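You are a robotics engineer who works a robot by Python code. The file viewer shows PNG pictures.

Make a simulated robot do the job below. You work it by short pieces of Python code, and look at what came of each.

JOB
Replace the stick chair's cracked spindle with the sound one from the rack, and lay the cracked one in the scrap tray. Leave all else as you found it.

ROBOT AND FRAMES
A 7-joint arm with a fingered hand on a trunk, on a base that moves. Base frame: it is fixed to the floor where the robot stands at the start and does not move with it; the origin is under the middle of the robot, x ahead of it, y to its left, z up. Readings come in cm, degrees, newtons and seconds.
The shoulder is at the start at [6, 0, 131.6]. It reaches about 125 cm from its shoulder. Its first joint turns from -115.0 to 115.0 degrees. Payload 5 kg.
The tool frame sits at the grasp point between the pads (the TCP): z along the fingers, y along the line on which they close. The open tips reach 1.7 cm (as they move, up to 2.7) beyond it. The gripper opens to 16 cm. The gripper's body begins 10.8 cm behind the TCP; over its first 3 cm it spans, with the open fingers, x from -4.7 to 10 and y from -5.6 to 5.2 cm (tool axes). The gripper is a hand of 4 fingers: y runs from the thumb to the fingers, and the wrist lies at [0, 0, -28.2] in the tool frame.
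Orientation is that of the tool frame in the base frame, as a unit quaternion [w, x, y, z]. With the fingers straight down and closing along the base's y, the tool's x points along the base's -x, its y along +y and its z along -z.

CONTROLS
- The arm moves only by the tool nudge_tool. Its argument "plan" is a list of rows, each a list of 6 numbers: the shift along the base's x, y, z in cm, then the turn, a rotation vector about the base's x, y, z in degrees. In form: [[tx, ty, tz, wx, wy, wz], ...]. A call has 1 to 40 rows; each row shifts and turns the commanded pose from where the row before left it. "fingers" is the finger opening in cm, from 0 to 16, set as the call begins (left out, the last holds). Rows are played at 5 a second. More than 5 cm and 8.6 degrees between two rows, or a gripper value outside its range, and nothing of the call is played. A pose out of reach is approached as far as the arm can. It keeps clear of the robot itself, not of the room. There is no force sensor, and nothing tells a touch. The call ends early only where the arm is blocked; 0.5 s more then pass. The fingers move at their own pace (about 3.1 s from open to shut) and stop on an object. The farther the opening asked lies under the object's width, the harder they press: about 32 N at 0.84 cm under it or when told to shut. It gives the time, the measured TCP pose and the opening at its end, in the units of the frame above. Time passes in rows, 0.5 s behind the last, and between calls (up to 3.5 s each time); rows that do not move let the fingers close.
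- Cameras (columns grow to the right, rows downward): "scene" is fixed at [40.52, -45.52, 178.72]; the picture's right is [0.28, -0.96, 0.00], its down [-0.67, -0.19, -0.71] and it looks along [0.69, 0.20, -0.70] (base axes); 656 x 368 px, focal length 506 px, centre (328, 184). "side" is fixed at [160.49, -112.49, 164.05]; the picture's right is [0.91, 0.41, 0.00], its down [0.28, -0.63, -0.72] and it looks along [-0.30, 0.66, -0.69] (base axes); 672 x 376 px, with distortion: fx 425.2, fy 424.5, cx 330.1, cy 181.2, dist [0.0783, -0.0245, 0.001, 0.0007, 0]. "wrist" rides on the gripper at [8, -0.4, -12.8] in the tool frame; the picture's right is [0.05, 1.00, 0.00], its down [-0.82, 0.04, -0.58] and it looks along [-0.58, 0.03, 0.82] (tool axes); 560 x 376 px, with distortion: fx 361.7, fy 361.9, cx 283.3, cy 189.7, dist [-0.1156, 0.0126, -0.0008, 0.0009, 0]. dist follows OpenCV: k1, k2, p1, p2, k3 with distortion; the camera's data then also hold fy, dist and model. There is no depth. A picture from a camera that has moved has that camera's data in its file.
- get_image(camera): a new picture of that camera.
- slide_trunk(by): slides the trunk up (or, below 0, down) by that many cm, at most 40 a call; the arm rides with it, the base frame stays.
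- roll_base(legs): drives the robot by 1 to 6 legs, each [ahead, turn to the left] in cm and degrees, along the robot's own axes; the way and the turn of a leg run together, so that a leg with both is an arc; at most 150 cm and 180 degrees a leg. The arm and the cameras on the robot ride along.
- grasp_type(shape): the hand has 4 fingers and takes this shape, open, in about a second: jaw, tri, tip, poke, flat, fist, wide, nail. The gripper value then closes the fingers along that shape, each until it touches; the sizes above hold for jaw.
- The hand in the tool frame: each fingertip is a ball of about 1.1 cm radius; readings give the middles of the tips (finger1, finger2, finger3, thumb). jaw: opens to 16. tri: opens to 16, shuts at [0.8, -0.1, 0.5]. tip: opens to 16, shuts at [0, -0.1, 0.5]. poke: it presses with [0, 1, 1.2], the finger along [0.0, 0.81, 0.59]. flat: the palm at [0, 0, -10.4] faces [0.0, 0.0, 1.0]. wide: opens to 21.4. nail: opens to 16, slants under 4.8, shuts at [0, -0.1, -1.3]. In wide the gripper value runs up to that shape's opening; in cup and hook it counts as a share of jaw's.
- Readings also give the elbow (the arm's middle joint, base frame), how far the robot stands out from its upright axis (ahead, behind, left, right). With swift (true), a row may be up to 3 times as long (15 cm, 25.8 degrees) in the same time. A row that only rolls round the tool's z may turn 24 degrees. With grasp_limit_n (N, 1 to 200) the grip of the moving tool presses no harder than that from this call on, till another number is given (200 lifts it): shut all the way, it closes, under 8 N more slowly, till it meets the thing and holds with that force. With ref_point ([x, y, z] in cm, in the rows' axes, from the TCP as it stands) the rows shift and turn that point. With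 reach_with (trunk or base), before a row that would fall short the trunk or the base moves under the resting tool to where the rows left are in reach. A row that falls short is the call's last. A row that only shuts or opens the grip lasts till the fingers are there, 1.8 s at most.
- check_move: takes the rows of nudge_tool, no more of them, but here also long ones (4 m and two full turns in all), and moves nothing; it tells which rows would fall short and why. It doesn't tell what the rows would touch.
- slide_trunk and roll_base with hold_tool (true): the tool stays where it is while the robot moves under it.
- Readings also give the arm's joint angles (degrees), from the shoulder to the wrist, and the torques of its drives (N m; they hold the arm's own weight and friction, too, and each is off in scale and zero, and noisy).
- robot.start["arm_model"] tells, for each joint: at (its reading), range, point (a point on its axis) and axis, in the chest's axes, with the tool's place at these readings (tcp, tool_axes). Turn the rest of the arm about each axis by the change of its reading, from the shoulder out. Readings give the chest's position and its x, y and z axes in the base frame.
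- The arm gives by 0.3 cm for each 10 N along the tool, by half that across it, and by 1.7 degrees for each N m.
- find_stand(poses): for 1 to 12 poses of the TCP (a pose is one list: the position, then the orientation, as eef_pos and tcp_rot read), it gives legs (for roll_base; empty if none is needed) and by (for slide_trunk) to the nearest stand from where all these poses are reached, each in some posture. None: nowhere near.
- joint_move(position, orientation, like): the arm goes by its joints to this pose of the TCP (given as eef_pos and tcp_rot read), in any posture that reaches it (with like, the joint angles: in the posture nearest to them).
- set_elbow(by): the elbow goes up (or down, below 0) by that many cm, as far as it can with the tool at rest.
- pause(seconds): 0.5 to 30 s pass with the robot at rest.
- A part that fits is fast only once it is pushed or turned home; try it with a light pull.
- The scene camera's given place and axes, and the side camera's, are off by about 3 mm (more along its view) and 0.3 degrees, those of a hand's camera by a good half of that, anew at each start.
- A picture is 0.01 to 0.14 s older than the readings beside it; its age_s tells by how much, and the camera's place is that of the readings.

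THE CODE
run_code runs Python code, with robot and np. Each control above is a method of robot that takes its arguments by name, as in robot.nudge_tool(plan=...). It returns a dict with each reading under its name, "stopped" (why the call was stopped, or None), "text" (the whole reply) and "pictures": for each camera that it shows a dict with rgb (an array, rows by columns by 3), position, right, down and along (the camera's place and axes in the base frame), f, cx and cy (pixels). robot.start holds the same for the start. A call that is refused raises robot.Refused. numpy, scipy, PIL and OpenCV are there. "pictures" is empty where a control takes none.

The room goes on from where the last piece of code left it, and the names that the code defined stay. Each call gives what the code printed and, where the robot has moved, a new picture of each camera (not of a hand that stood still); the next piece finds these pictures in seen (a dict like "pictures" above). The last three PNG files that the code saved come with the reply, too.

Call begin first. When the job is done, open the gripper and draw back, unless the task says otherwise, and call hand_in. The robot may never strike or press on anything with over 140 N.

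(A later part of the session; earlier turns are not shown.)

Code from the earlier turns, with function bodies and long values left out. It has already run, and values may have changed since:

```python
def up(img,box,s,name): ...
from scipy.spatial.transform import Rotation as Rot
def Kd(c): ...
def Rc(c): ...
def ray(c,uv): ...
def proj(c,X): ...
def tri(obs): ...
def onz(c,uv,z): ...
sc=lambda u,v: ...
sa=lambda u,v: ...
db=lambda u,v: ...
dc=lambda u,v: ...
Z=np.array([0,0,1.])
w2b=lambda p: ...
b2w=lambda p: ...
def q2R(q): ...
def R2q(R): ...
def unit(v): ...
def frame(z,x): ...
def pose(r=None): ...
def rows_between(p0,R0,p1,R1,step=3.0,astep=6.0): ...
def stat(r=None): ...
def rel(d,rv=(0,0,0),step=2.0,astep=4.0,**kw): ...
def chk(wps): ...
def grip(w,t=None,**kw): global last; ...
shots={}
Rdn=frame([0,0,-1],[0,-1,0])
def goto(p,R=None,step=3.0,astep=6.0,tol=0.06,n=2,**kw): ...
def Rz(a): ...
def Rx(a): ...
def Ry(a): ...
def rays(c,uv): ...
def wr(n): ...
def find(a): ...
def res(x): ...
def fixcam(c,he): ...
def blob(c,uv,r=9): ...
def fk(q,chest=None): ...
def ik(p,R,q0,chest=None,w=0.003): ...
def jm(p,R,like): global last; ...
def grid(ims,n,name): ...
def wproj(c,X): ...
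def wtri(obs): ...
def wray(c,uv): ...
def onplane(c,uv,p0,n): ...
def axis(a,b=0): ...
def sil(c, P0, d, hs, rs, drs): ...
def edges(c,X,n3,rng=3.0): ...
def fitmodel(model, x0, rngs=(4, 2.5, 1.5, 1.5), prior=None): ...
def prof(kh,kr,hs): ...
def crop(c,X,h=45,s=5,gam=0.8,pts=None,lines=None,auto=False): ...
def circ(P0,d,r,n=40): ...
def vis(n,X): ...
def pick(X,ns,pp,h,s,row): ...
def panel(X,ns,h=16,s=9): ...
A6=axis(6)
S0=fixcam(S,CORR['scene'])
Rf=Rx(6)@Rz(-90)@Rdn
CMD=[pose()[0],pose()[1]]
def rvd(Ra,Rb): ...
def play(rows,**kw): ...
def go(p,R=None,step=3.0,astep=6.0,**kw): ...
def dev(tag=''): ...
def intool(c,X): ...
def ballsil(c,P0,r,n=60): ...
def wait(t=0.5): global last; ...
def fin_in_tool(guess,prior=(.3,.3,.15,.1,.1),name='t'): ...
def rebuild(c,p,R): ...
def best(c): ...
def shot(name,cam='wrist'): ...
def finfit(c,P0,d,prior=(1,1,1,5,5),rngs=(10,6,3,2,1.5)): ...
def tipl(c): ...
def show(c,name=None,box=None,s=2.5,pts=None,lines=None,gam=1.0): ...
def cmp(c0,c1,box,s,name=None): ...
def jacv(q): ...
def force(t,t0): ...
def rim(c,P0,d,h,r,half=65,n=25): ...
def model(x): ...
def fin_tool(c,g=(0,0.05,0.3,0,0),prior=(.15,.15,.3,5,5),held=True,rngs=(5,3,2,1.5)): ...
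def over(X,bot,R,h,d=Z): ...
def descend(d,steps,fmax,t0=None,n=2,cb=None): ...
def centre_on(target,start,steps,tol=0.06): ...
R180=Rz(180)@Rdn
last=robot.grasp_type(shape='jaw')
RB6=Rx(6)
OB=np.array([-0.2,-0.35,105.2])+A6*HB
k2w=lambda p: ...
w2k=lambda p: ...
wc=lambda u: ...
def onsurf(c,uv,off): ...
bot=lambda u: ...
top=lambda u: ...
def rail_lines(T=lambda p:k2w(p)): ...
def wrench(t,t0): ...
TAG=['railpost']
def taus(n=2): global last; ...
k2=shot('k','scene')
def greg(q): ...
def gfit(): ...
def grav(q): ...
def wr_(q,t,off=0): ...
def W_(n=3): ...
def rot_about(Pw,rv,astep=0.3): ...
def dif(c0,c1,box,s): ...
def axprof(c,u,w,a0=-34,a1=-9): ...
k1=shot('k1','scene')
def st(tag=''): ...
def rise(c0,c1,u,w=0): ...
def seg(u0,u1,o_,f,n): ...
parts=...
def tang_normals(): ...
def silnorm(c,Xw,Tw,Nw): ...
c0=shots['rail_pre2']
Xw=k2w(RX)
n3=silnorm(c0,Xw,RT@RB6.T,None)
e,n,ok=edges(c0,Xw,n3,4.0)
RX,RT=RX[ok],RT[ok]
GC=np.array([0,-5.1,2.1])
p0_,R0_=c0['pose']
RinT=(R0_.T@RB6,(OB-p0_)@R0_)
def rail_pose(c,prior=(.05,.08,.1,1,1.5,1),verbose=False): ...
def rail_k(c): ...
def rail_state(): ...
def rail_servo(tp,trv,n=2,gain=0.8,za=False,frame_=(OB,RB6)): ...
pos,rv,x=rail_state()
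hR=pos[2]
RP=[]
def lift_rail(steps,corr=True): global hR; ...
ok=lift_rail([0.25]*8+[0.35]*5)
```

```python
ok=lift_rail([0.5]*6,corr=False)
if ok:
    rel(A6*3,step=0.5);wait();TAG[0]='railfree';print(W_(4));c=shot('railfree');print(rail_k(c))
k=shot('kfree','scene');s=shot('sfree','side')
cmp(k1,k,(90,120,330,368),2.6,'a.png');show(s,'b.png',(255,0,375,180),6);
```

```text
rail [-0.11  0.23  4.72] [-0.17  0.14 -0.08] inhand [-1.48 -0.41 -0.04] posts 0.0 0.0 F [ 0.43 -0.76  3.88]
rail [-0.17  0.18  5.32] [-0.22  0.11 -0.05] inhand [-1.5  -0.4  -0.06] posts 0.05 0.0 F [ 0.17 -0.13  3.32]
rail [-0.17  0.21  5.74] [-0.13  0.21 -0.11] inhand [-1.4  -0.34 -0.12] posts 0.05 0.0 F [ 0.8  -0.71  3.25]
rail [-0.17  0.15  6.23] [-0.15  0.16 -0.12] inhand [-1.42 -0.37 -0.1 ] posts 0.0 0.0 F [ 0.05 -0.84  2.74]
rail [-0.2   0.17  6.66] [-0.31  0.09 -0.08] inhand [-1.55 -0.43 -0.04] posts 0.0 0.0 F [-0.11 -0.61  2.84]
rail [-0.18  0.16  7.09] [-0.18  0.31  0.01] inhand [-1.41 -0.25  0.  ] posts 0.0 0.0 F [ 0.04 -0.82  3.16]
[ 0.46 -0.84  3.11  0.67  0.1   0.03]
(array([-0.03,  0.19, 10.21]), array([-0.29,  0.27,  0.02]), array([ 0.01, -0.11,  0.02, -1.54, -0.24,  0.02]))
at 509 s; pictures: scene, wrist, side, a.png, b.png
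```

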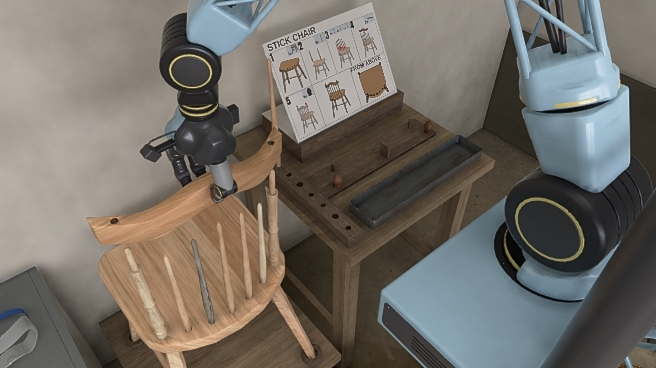

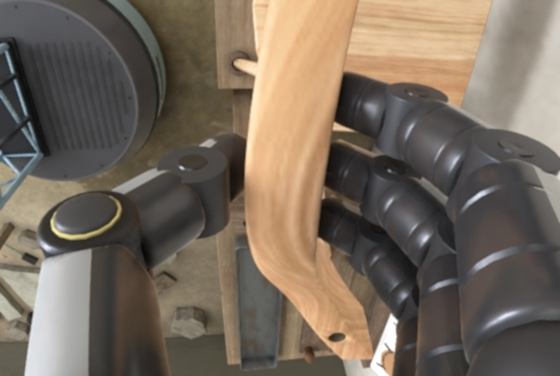

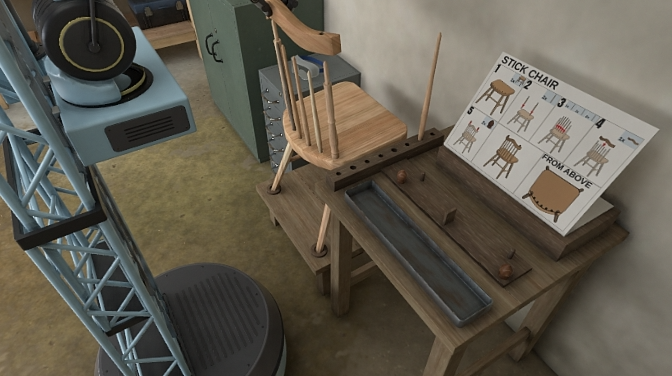

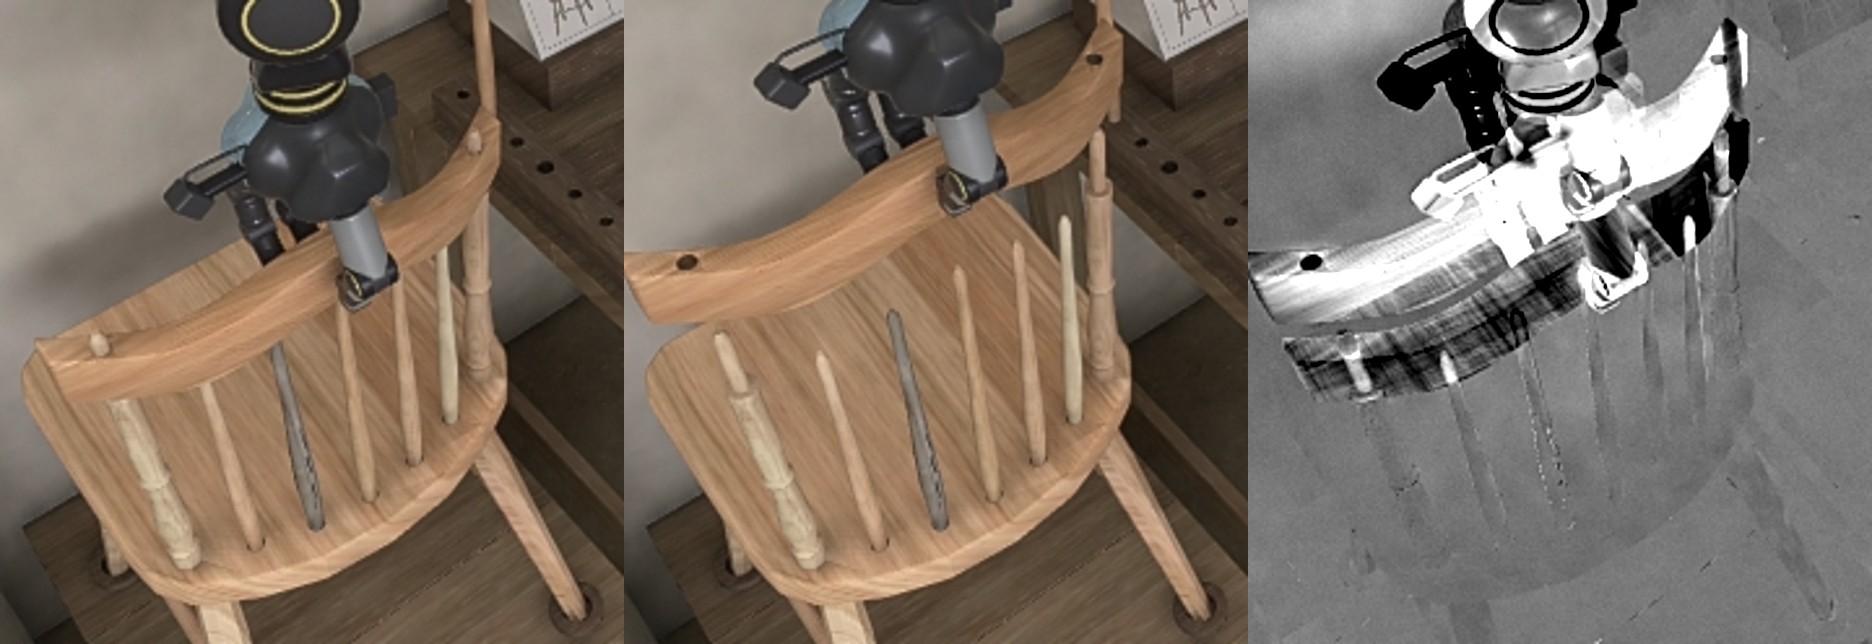

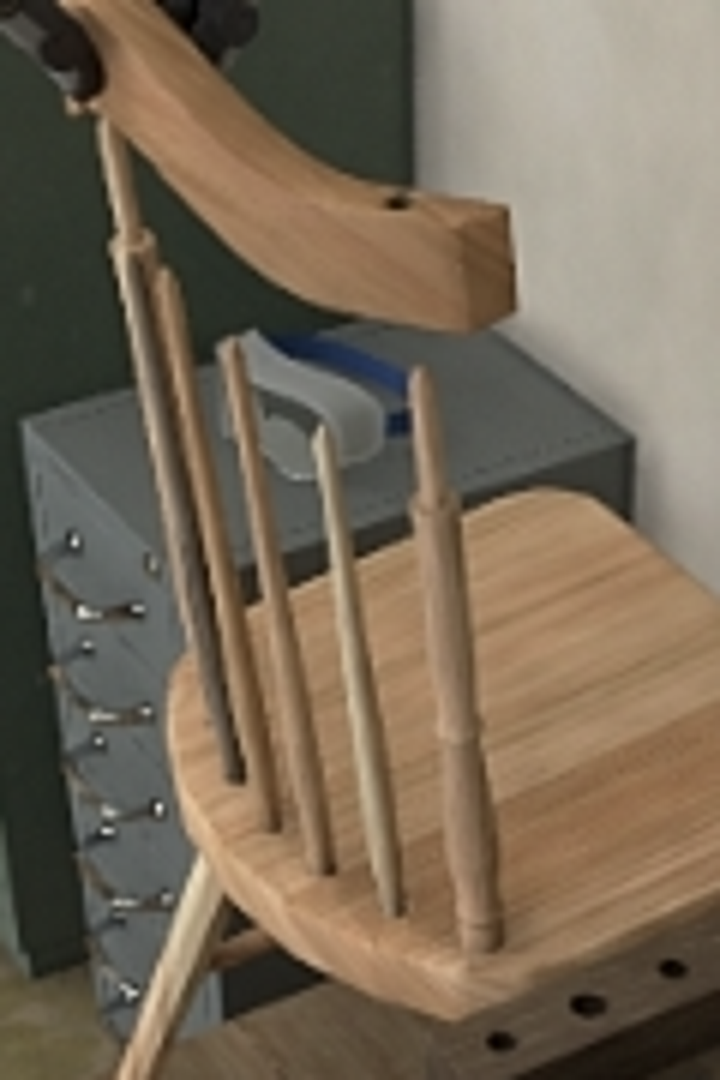

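```python
ims=[]
for rp in [RP[12],RP[15],RP[18],(None,)*5+(shots['railfree'],shots['kfree'])]:
    c,k=rp[5],rp[6];ow,Rw,x=rail_pose(c);out=[]
    for cam,u in [(c,16.5),(k,16.5),(k,-16.5)]:
        X=ow+Rw@[u,0,-0.15];b=blob(cam,wproj(cam,X)[0],12 if cam is c else 6)
        out.append((onplane(cam,b,X,Rw[:,2])-ow)@Rw if b is not None else np.full(3,np.nan))
    print(*out)
c=shots['railfree'];ow,Rw,x=rail_pose(c)
grid([crop(cam,ow+Rw@[u,0,0],h,300/h/2*1.5,lines=[circ(ow+Rw@[u,0,-0.15],Rw[:,2],0.68)])[0] for cam,u,h in [(c,16.5,25),(shots['kfree'],16.5,15),(shots['kfree'],-16.5,15),(shots['sfree'],16.5,15)]],4,'a.png')
def rail_target(c,o_t,R_t):
    ow,Rw,x=rail_pose(c);p,R=c['pose'];Rr=R_t@Rw.T;return o_t+Rr@(p-ow),Rr@R
OR=np.array([63.29,14.95,80.55])
pT,RTt=rail_target(c,OR,np.eye(3));print(pT,rvd(RTt,Rz(-90)@Rdn))
wps=[(CMD[0]+[0,0,4],CMD[1]),([45,-4,118],RTt),([63.3,2,108],RTt),(pT+[0,0,9],RTt)]
chk(wps+[(pT,RTt)])
for p,R in wps: go(p,R,step=2.0,astep=2)
wait();stat();c=shot('t');ow,Rw,x=rail_pose(c,verbose=True);print(ow,rvd(Rw,np.eye(3)))
```

```text
[16.74 -0.12 -0.15] [nan nan nan] [-16.55  -0.11  -0.15]
[16.75 -0.12 -0.15] [16.61  0.01 -0.15] [-16.52  -0.12  -0.15]
[16.75 -0.11 -0.15] [16.66  0.07 -0.15] [-16.54  -0.08  -0.15]
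[16.76 -0.12 -0.15] [16.51 -0.03 -0.15] [-16.63  -0.09  -0.15]
[63.17  9.9  83.13] [ 1.31  0.07 -0.15]
every row is in reach
fingertips at the last pose, as now bent (base frame): [[156.5, -26.2, 82.6], [158.9, -27.9, 82.6], [161.5, -29.5, 82.6], [156.4, -31.7, 82.7]]
t 522.0 p [62.63 10.04 91.86] x [-1.0, 0.003, 0.002] z [-0.002, 0.027, -1.0] w 2.43 stop None
   q [43.0, 57.8, 21.8, 90.3, -30.1, 36.4, -6.2] tau [3.48, -43.52, 8.04, -12.09, -0.27, -0.08, 0.25] elb [ 56.95 -21.73 153.87] chest z 131.07
  in hand [-0.01 -0.11  0.   -2.45 -0.32  0.02] sd [0.05 0.01 0.04 0.18 0.1  0.08] 0.1 65
[62.79 15.02 89.22] [-0.66 -0.04 -0.1 ]
at 522 s; pictures: scene, wrist, side, a.png
```

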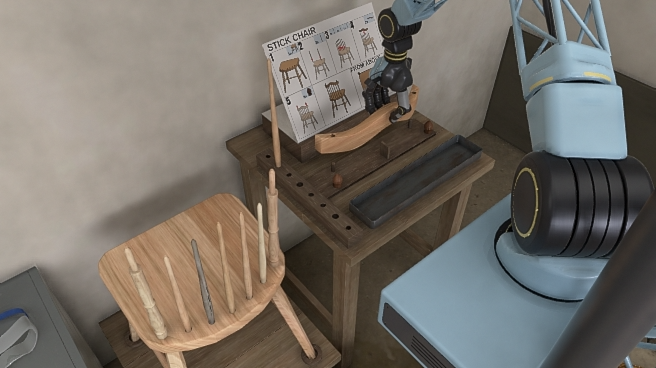

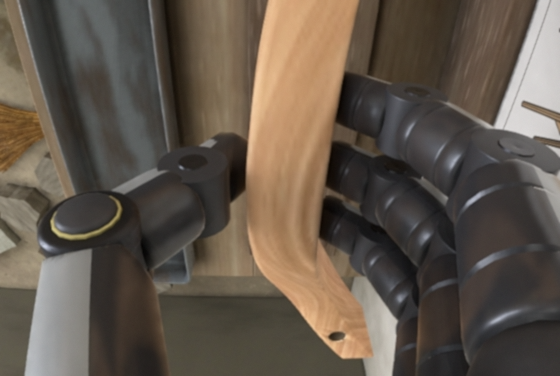

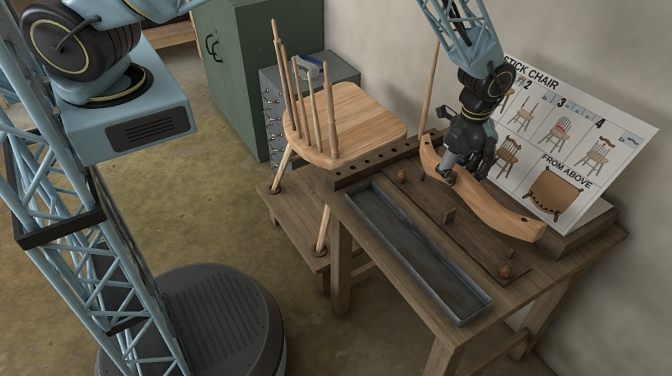

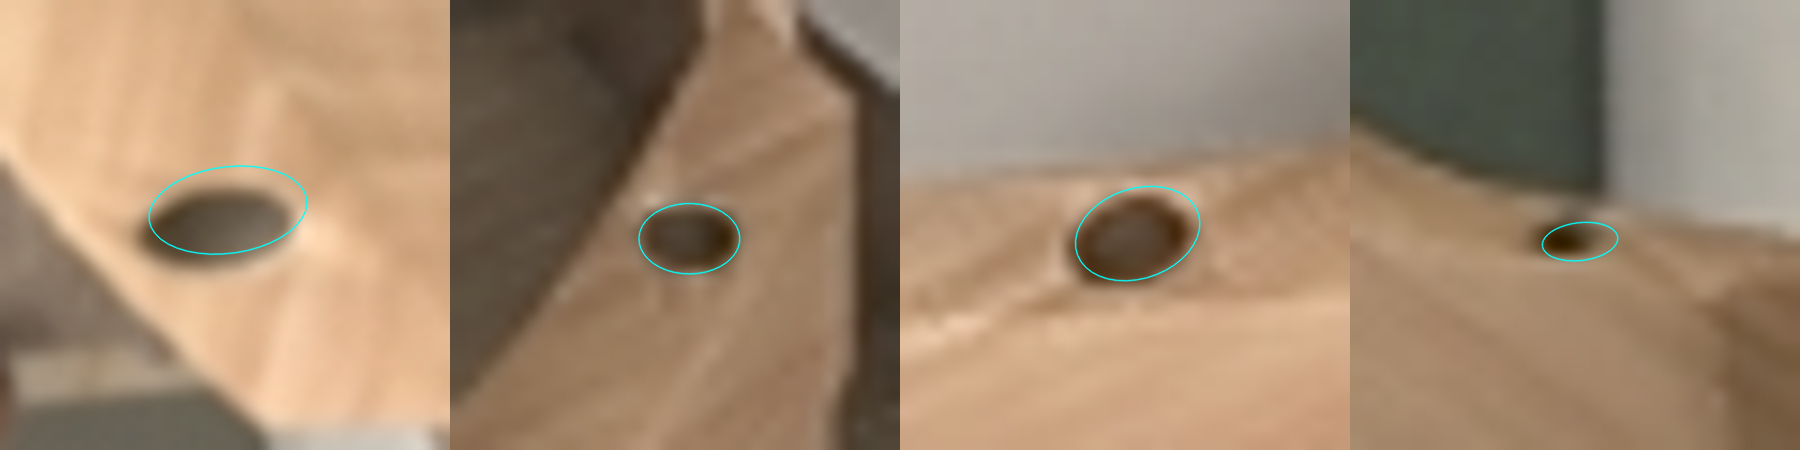

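```python
HM=np.array([0,-0.1,-5.35])  # middle of the hole mouths, in the rail frame
def rail_in(c,Fo,FR_):
    ow,Rw,x=rail_pose(c,prior=(.05,.1,.1,2.5,1.5,1));return (ow+Rw@HM-Fo)@FR_,rvd(FR_.T@Rw,np.eye(3)),x
def rail_meas(Fo,FR_,n=1):
    out=[]
    for i in range(n):
        wait();c=shot('t');pos,rv,x=rail_in(c,Fo,FR_);out.append(np.r_[pos,rv,x[3:]])
    o=np.mean(out,0);return o[:3],o[3:6],o[6:]
def rail_move(Fo,FR_,tp,trv,gain=0.8,dead=(0.05,0.12),step=0.5):
    pos,rv,x=rail_meas(Fo,FR_);print('   rail',pos,rv,'inhand',x)
    ep=np.array(tp,float)-pos;er=np.array(trv)-rv;ep[:2]*=gain;er*=gain;ep[np.abs(ep)<dead[0]]=0;er[np.abs(er)<dead[1]]=0
    Rr=Rot.from_rotvec(FR_@er,degrees=True).as_matrix();Pw=Fo+FR_@pos
    go(Pw+Rr@(CMD[0]-Pw)+FR_@ep,Rr@CMD[1],step=step,astep=0.5)
PEG=np.array([63.29,14.95,75.2]);I3=np.eye(3)
for h in [6,5,4.3,3.9]: rail_move(PEG,I3,[0,0,h],[0,0,0])
print(*rail_meas(PEG,I3));TAG[0]='railfree';print(W_(3))
c=shots['t'];ow,Rw,x=rail_pose(c);k=shot('k','scene');s=shot('s','side')
def ends(cam,u,h=22): return crop(cam,ow+Rw@[u,0,-4],h,225/h,gam=0.7,lines=[circ(ow+Rw@[u,-0.1,0.05],Rw[:,2],0.66),circ([63.29+u,14.95,78.25],Z,0.52)])[0]
grid([ends(k,-16.5),ends(k,16.5),ends(s,-16.5),ends(s,16.5)],4,'a.png')
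```

```text
rail [-0.49 -0.1   8.66] [-0.7  -0.06 -0.09] inhand [-2.48 -0.34  0.04]
   rail [-0.04 -0.1   6.  ] [-0.4  -0.02 -0.05] inhand [-2.76 -0.46  0.16]
   rail [-0.07 -0.11  5.16] [ 0.01 -0.07 -0.08] inhand [-2.56 -0.28  0.05]
   rail [0.06 0.06 4.14] [-0.13 -0.14 -0.08] inhand [-2.69 -0.35  0.1 ]
[-0.06 -0.1   3.89] [-0.15 -0.06 -0.06] [-2.71 -0.33  0.1 ]
[ 0.42 -0.28  3.76  0.44  0.33  0.01]
at 530 s; pictures: scene, wrist, side, a.png
```

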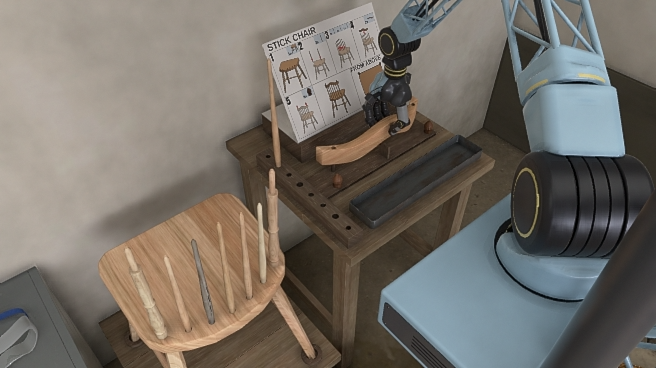

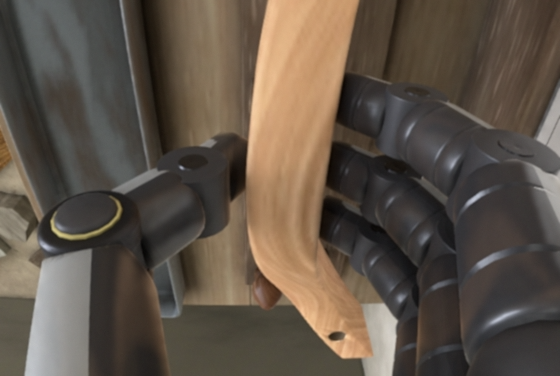

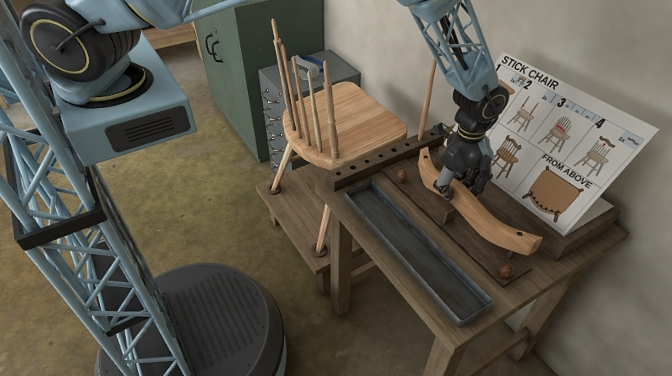

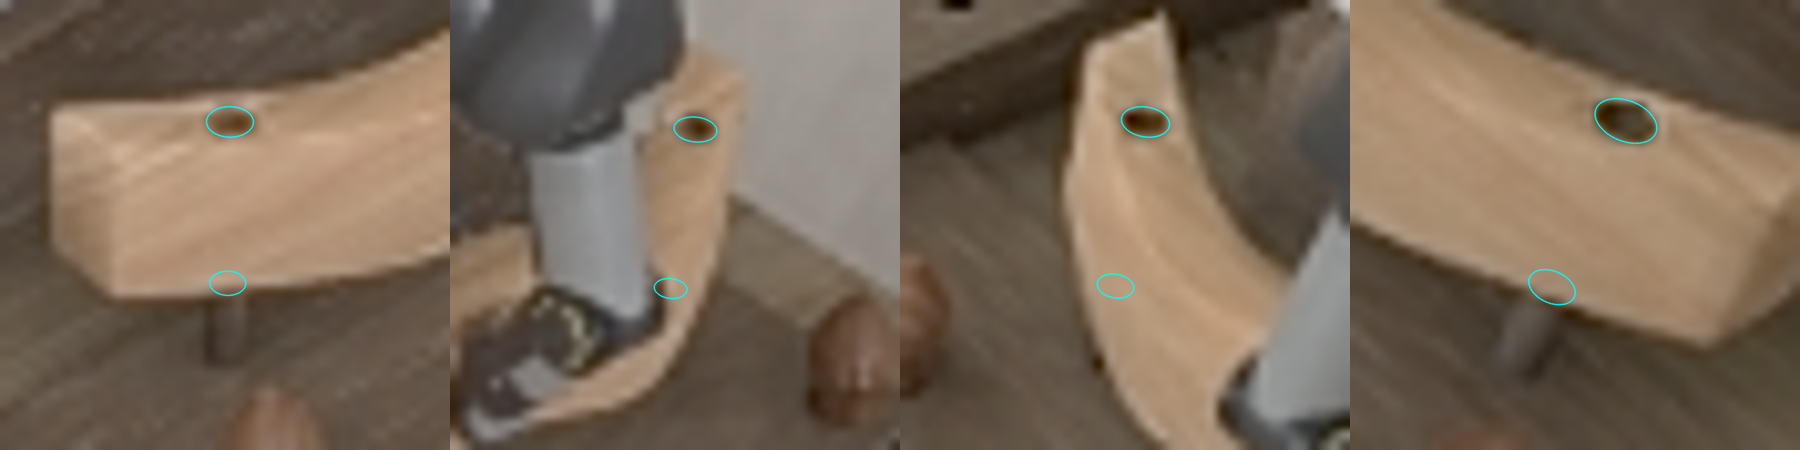

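```python
rel([0.03,0.05,0]);W0=W_(3)
for s_ in [0.5,0.3,0.3,0.3,0.5,0.5,0.5,0.4,0.3,0.2,0.2,0.15]:
    rel([0,0,-s_],step=0.15);Wn=W_(2)-W0;c=shot('t');pos,rv,x=rail_in(c,PEG,I3);print(pos,rv,'inhand',x[3:],'F',Wn[:3])
    if Wn[2]<-3.0: break
k=shot('k','scene');s=shot('s','side');ow,Rw,x=rail_pose(c)
grid([ends(k,-16.5),ends(k,16.5),ends(s,-16.5),ends(s,16.5)],4,'a.png')
```

```text
[-0.01  0.07  3.45] [-0.12 -0.11 -0.07] inhand [-2.7  -0.29  0.1 ] F [ 0.09 -0.08 -0.08]
[0.09 0.08 3.27] [-0.14 -0.1  -0.05] inhand [-2.7  -0.3   0.12] F [0.06 0.5  0.05]
[0.03 0.04 2.84] [-0.16 -0.09 -0.08] inhand [-2.7  -0.27  0.08] F [-0.24 -0.93  0.14]
[-0.04  0.    2.65] [-0.14 -0.01 -0.09] inhand [-2.68 -0.25  0.08] F [ 0.48  0.74 -0.53]
[0.02 0.1  2.09] [-0.11 -0.02 -0.13] inhand [-2.64 -0.22  0.06] F [0.1  0.31 0.04]
[-0.04 -0.02  1.65] [-0.26 -0.12 -0.07] inhand [-2.76 -0.29  0.1 ] F [ 0.32  0.58 -0.64]
[0.02 0.05 1.29] [-0.17 -0.03 -0.11] inhand [-2.73 -0.29  0.09] F [ 0.13  0.12 -0.33]
[0.05 0.05 0.84] [-0.12  0.   -0.16] inhand [-2.68 -0.24  0.01] F [ 0.39  0.52 -0.38]
[0.05 0.12 0.39] [-1.1  -0.3  -0.35] inhand [-3.62 -0.51 -0.2 ] F [-0.7  -0.16 -0.04]
[-0.02 -0.    0.28] [-1.2  -0.03 -0.32] inhand [-3.75 -0.33 -0.11] F [-0.87 -0.29 -1.09]
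[-0.03 -0.04  0.13] [-0.9  -0.33 -0.09] inhand [-3.59 -0.6   0.11] F [-0.01  1.31 -4.07]
at 552 s; pictures: scene, wrist, side, a.png
```

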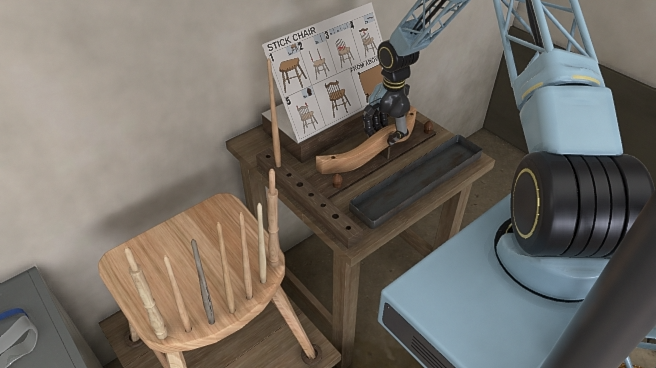

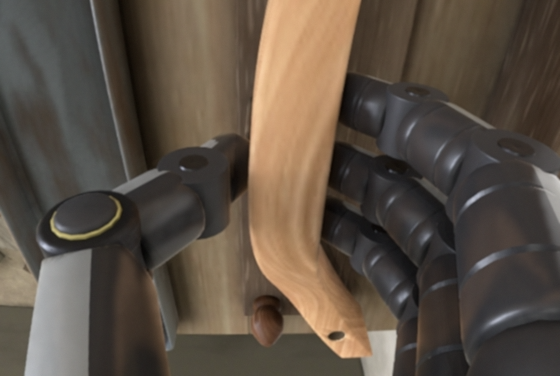

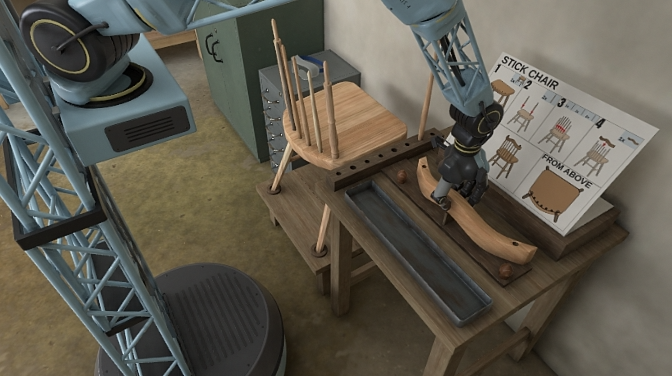

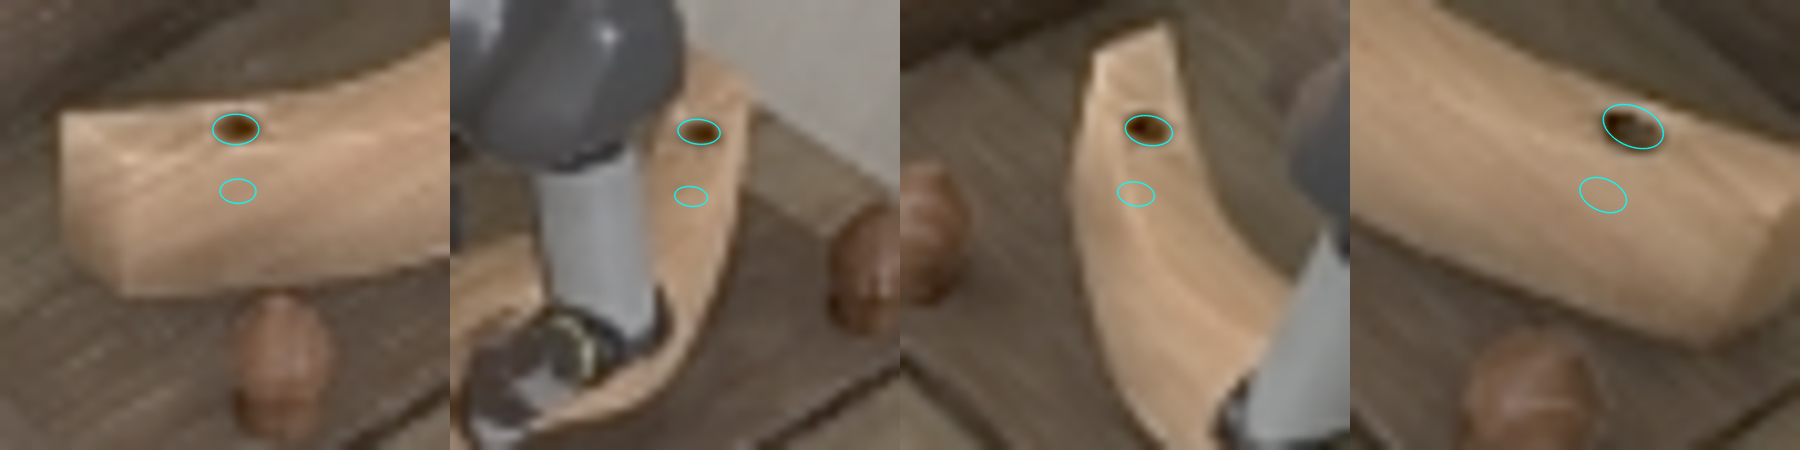

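```python
grip(5.5,1.2);TAG[0]='free';taus(3);c=shot('rail_rest');print(rail_in(c,PEG,I3));cmdRest=(CMD[0].copy(),CMD[1].copy())
rel([0,0,5],step=1);rel([0,-4,14],step=3);stat();taus(2)
k=shot('k','scene');s=shot('s','side')
SP2=k2w([-5.5,-4.55,-35.55])
for u in [-16.5,-11,-5.5,0,5.5,11,16.5]: pass
tips={}
grid([show(k,None,(110,150,300,345),4.5),show(s,None,(255,0,445,195),4.5)],2,'a.png')
Rh=frame([0,1,0],[0,0,1]);Rs=RB6@Rz(-12)@Rh
print(Rs)
for cz in [131,115]:
  ch=np.r_[b2w(last['chest position'])[:2],cz]
  for n,p,R in [('sp2',SP2+A6*13,Rs),('sp2 up',SP2+A6*20+[0,-8,0],Rs),('rack',[33.8,24.2,91],Rh),('rack up',[33.8,10,100],Rh),('mid',[20,-14,100],Rh),('tray',[66,-4,77],Rz(-90)@Rdn)]:
    q,e=ik(np.array(p,float),R,np.array([0,70,0,110,0,-60,90.]),ch);print(cz,n,q.round(0),round(e,2),fk(q,ch)[2][[3,5]].round(0).tolist())
```

```text
(array([ 0.04, -0.09,  0.09]), array([-0.51, -0.26, -0.19]), array([ 0.02, -0.12,  0.06, -3.22, -0.4 , -0.01]))
t 559.9 p [ 63.18   6.25 102.08] x [-1.0, 0.003, 0.001] z [-0.001, 0.044, -0.999] w 5.44 stop None
   q [48.8, 47.0, 26.4, 98.1, -28.7, 39.3, -7.8] tau [3.6, -37.16, 7.45, -11.25, -0.28, -0.05, 0.21] elb [ 56.32 -28.34 161.79] chest z 131.1
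[[ 0.    0.98  0.21]
 [-0.1  -0.21  0.97]
 [ 0.99 -0.02  0.1 ]]
131 sp2 [ -55.   94.    2.   94.   68. -101.   98.] 0.0 [[-13.0, -27.0, 123.0], [-12.0, -30.0, 77.0]]
131 sp2 up [ -65.   86.    2.  108.   79. -101.  105.] 0.0 [[-17.0, -34.0, 130.0], [-12.0, -38.0, 84.0]]
131 rack [  6.  78.  -0. 105.  -6. -93.  90.] 0.0 [[33.0, -6.0, 137.0], [34.0, -4.0, 91.0]]
131 rack up [   8.   69.   -0.  130.   -9. -108.   87.] 0.0 [[35.0, -8.0, 145.0], [34.0, -18.0, 100.0]]
131 mid [ -53.   88.  -10.  147.   61. -115.  142.] 0.81 [[-11.0, -25.0, 128.0], [20.0, -42.0, 99.0]]
131 tray [  28.   66.  -11.   99. -147.  -18.  116.] 0.01 [[51.0, -14.0, 148.0], [66.0, -4.0, 105.0]]
115 sp2 [ -56.   75.    2.  113.   69. -100.   98.] 0.0 [[-13.0, -27.0, 123.0], [-12.0, -30.0, 77.0]]
115 sp2 up [-65.  67.   2. 124.  80. -99. 102.] 0.0 [[-15.0, -35.0, 130.0], [-12.0, -38.0, 84.0]]
115 rack [  6.  59.  -0. 118.  -6. -87.  90.] 0.0 [[33.0, -10.0, 137.0], [34.0, -4.0, 91.0]]
115 rack up [  8.  46.  -0. 141.  -9. -97.  89.] 0.0 [[34.0, -17.0, 146.0], [34.0, -18.0, 100.0]]
115 mid [ -52.   73.   -9.  147.   67. -115.  132.] 10.68 [[-10.0, -25.0, 126.0], [13.0, -37.0, 88.0]]
115 tray [  29.   49.   -9.  106. -164.  -26.  130.] 0.01 [[48.0, -20.0, 145.0], [66.0, -4.0, 105.0]]
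at 561 s; pictures: scene, wrist, side, a.png
```

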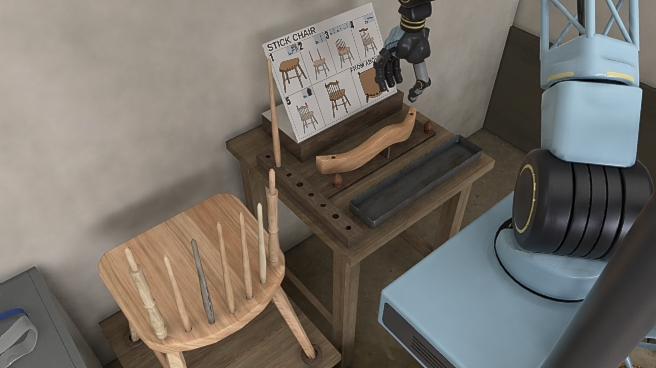

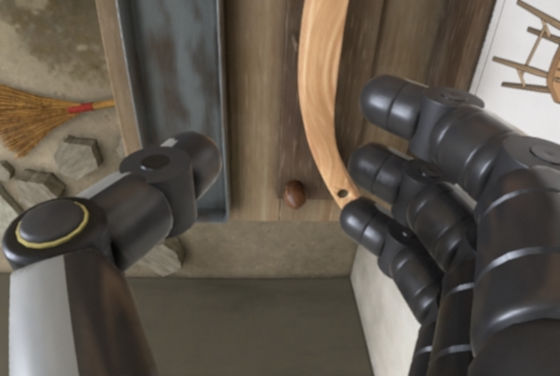

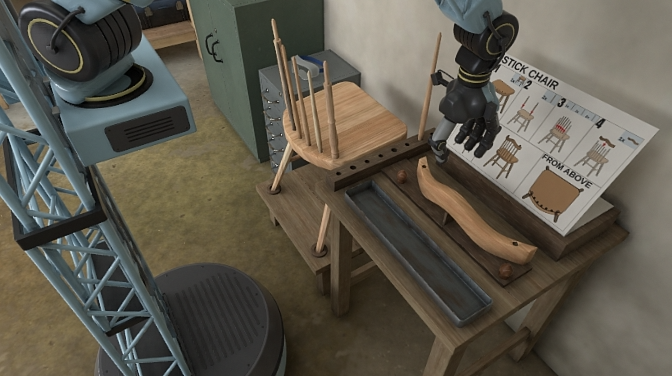

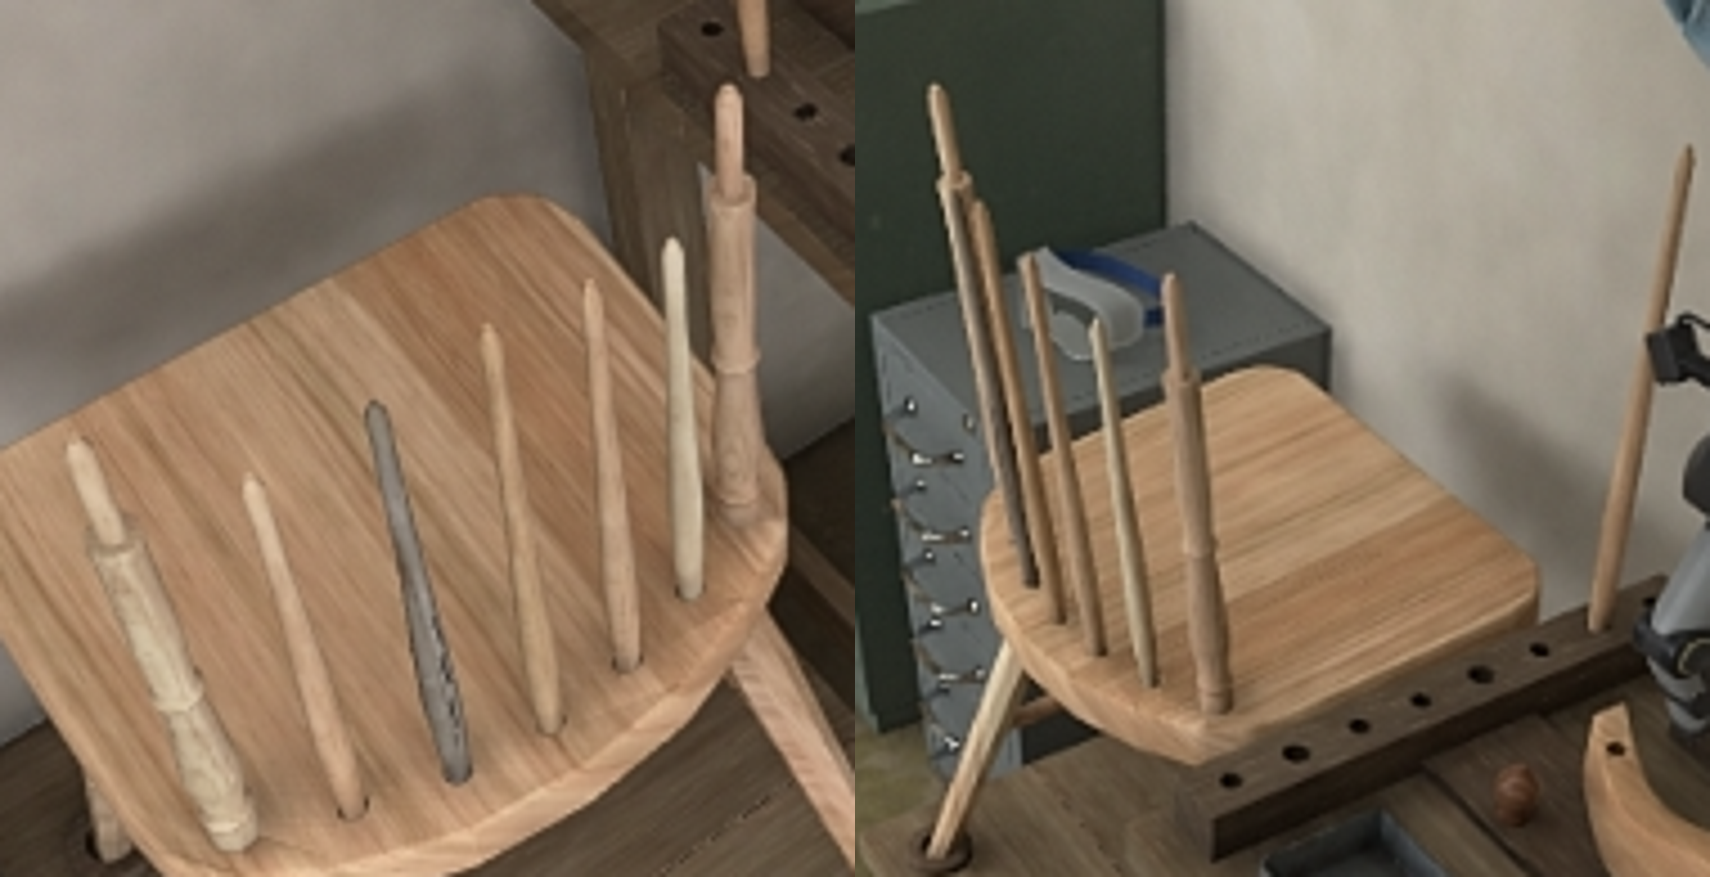

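```python
grip(16)
go([72,-14,106],Rz(-140)@Rdn);go([76,-24,106],Rz(-205)@Rdn);wait();c=shot('behind');stat()
show(c,'a.png',None,2.5,lines=[circ([28.2,-61.6,0],Z,35),circ([28.2,-80,0],Z,35)]);
```

```text
t 568.7 p [ 75.45 -24.09 105.91] x [0.425, 0.905, 0.002] z [-0.0, 0.003, -1.0] w 15.99 stop None
   q [55.7, 30.9, -0.9, 118.3, 1.1, 30.7, 57.5] tau [3.39, -29.31, -0.57, -10.9, -0.38, -0.03, 0.24] elb [ 52.58 -38.65 171.36] chest z 130.89
at 569 s; pictures: scene, wrist, side, a.png
```

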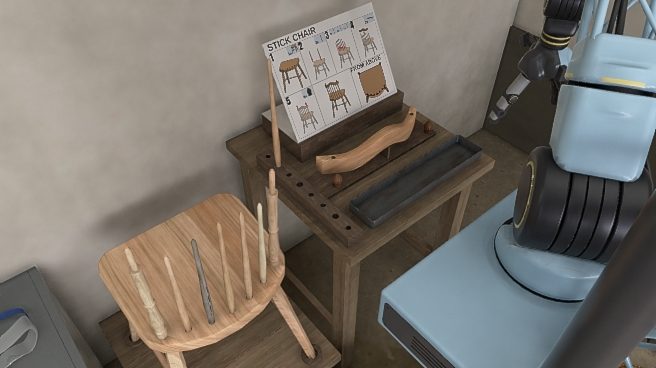

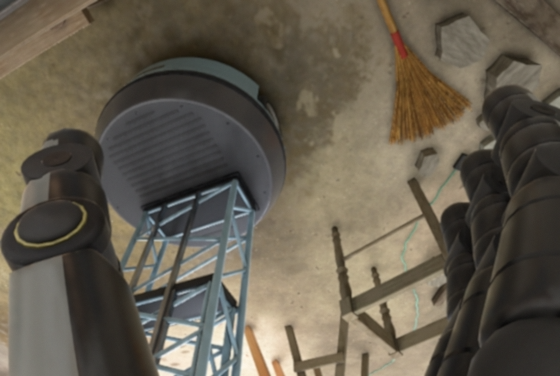

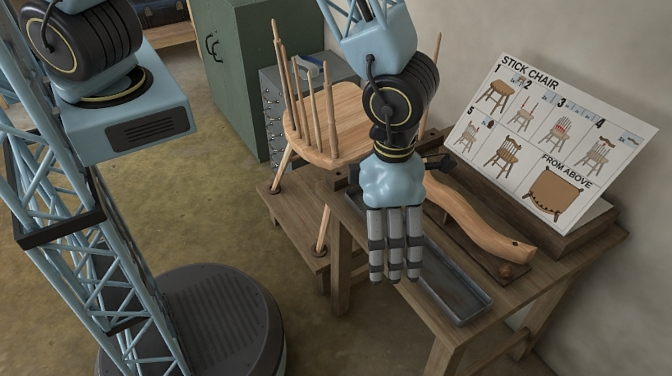

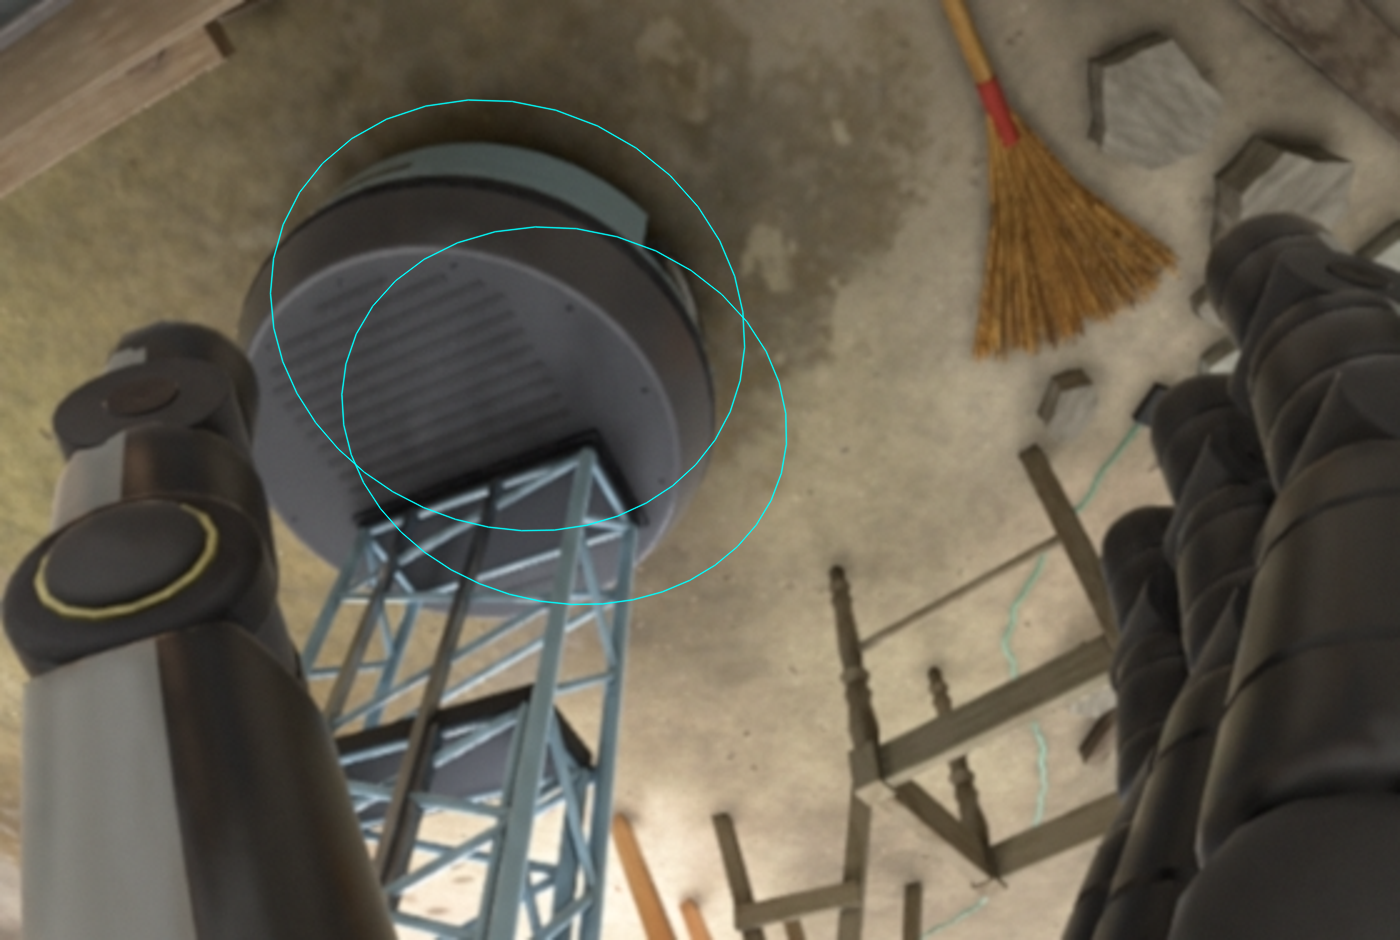

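```python
def resync():
    CMD[:]=[pose()[0],pose()[1]]
go([62,-14,112],R180)
last=robot.roll_base(legs=[[-17,0]]);resync();stat();print(b2w([*last['robot x, y, heading'][:2],0]),last['robot x, y, heading'])
ub=b2w(last['chest position'])[0]
wps=[([ub,-24,112],R180),([ub,-16,110],Rx(45)@R180),([ub,-12,104],Rh)]
chk(wps+[([10,-20,92],RB6@Rz(-5)@Rh),(SP2+A6*13-Rs[:,2]*14,Rs),(SP2+A6*13-Rs[:,2]*0.5,Rs)])
for p,R in wps: go(p,R);stat();taus(2)
```

```text
t 572.5 p [ 61.5  -31.17 111.97] x [0.003, 1.0, 0.002] z [0.008, 0.002, -1.0] w 15.99 stop None
   q [42.7, 22.4, 4.7, 122.7, -3.6, 34.7, 54.6] tau [3.19, -25.57, 0.86, -11.52, -0.33, -0.18, 0.18] elb [ 43.47 -55.39 175.45] chest z 130.85
[ 28.09 -78.59   0.  ] [79.3, -83.63, 55.8]
would fall short: row 5, 6, 7, 8 (row 5: joint 4 at its end (1 is at the shoulder); short by 2.9 cm and 19.0 degrees; another posture of the arm reaches the last pose; with reach_with the robot looks for a place from which the rows are in reach)
fingertips at the last pose, as now bent (base frame): [[100.3, -8.1, 82.8], [100.4, -7.9, 79.8], [100.6, -7.6, 76.8], [87.5, 5.1, 80.2]]
t 575.9 p [ 28.17 -23.9  111.91] x [0.001, 1.0, -0.002] z [-0.001, -0.002, -1.0] w 15.99 stop None
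   q [7.7, 19.0, 8.7, 128.9, -5.2, 32.4, 94.9] tau [4.25, -22.44, 0.82, -11.13, -0.3, 0.12, 0.29] elb [ 30.53 -52.19 176.74] chest z 130.98
t 579.2 p [ 28.27 -15.95 109.9 ] x [-0.008, 0.706, 0.708] z [-0.001, 0.708, -0.706] w 15.99 stop None
   q [-8.6, 24.7, -9.3, 146.0, -4.8, -35.5, 96.3] tau [2.82, -22.46, -1.33, -6.67, -0.22, -1.81, 0.22] elb [ 25.49 -47.81 174.3 ] chest z 130.98
STOPPED None
clock: 580.8
eef_pos: [114.72, -31.44, 109.47]
tcp_rot: [-0.192, 0.806, 0.431, 0.357]
width: 15.99
shape: jaw
fingertips: [[2.97, 9.15, 0.76], [-0.02, 9.08, 0.63], [-3.01, 9.01, 0.63], [0.01, -9.33, 0.47]]
joint angles: [-9.7, 26.9, -10.7, 146.6, -5.2, -41.1, 97.4]
joint torques: [3.19, -22.84, -1.81, -6.13, -0.25, -2.02, 0.2]
elbow: [94.27, -54.93, 173.3]
out of reach, approached as far as the arm can: row 1 (row 1: joint 4 at its end (1 is at the shoulder); short by 0.3 cm and 3.0 degrees)
joints allow a turn about the tool's z of: [190.0, -330.0]
trunk travel left (down, up): [-66.4, 32.6]
robot x, y, heading: [79.33, -83.59, 55.8]
stands out: [67.0, 31.0, 35.0, 35.0]
chest position: [79.51, -83.52, 130.88]
chest axes: [[0.5613, 0.8276, 0.0005], [-0.8276, 0.5613, 0.0002], [-0.0001, -0.0005, 1.0]]
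Traceback (most recent call last):
  File "code63", line 9, in <module>
    for p,R in wps: go(p,R);stat();taus(2)
                    ~~^^^^^
  File "code20", line 14, in go
    return play(rows_between(CMD[0],CMD[1],p,R,step,astep),**kw)
  File "code20", line 6, in play
    try: _play(rows,**kw)
         ~~~~~^^^^^^^^^^^
  File "code13", line 15, in play
    if last['stopped'] or 'short' in last['text']: print('STOPPED',last['stopped']); print(last['text']); raise RuntimeError('stopped')
                                                                                                          ^^^^^^^^^^^^^^^^^^^^^^^^^^^^^
RuntimeError: stopped
at 581 s; pictures: scene, wrist, side
```

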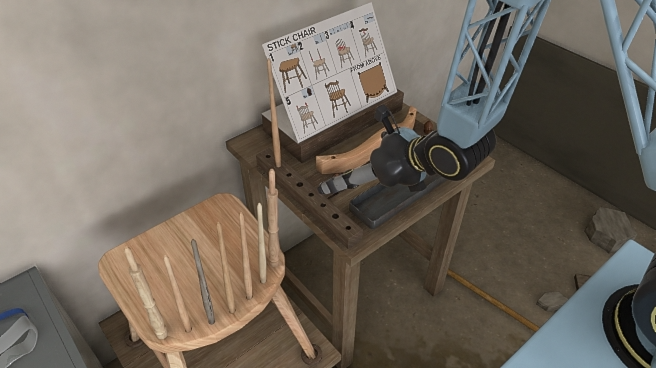

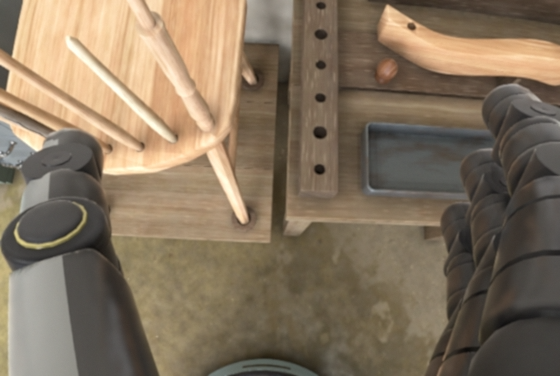

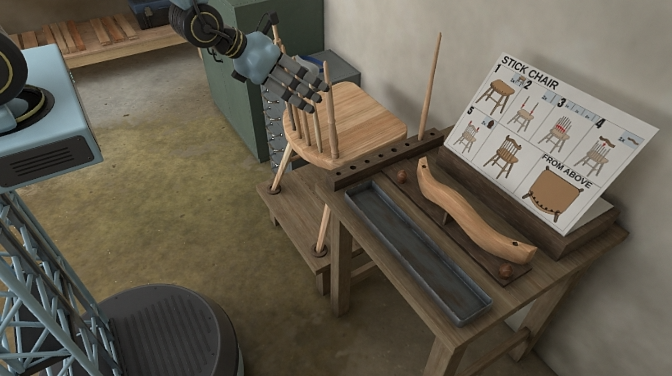

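```python
def chk(wps,verbose=True):
    p0,R0=CMD[0],CMD[1];rows=[]
    for p,R in wps:
        rows+=rows_between(p0,R0,p,R,12,15);p0,R0=np.array(p,float),R
    t=robot.check_move(plan=[[float(x) for x in row] for row in rows[:40]])['text'].split('\n')[0]
    if verbose: print(t)
    return t.startswith('every row')
def path(wps,step=3.0,astep=5.0,log=True):
    assert chk(wps)
    for p,R in wps:
        go(p,R,step,astep)
        if log: stat()
        if TAG[0]=='free': taus(1)
Zs=Rs[:,2]
path([([28,-16,96],Rx(55)@R180),([26,-18,87],Rh),([10,-21,83],RB6@Rz(-5)@Rh),(SP2+A6*13-Zs*16,Rs)])
wait();c=shot('sp_a');show(c,'a.png',None,2.5,lines=[k2w([[u,wc(u),-35.55],[u,wc(u),0]]) for u in (-11,-5.5,0,5.5)]);
```

```text
every row is in reach
t 582.3 p [ 28.02 -15.85  96.11] x [0.002, 0.571, 0.821] z [0.002, 0.821, -0.571] w 15.99 stop None
   q [-8.9, 53.3, -7.9, 144.0, -0.2, -72.0, 97.6] tau [3.28, -29.72, -2.91, 0.3, -0.14, -2.05, 0.25] elb [ 22.35 -29.99 157.09] chest z 130.84
t 585.3 p [ 25.88 -18.1   86.93] x [0.0, 0.0, 1.0] z [-0.001, 1.0, 0.0] w 15.99 stop None
   q [-32.8, 93.7, -16.1, 126.5, 36.1, -114.7, 126.3] tau [4.33, -30.28, -7.29, 6.65, 0.7, -1.98, 0.16] elb [  2.28 -29.89 123.39] chest z 130.88
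t 587.4 p [  9.8  -21.15  82.93] x [-0.001, -0.103, 0.995] z [0.095, 0.99, 0.103] w 15.99 stop None
   q [-59.5, 96.6, -11.2, 113.5, 67.0, -97.9, 122.8] tau [3.24, -31.84, -6.96, 4.7, 0.52, -2.2, 0.2] elb [-13.82 -46.79 121.12] chest z 131.19
t 589.8 p [ -9.06 -17.9   78.53] x [-0.001, -0.109, 0.994] z [0.217, 0.97, 0.106] w 15.99 stop None
   q [-62.2, 95.8, -4.2, 87.4, 75.2, -92.9, 95.6] tau [3.47, -37.83, -4.55, -1.97, -0.25, -2.46, 0.23] elb [-14.92 -49.1  121.57] chest z 130.84
at 591 s; pictures: scene, wrist, side, a.png
```

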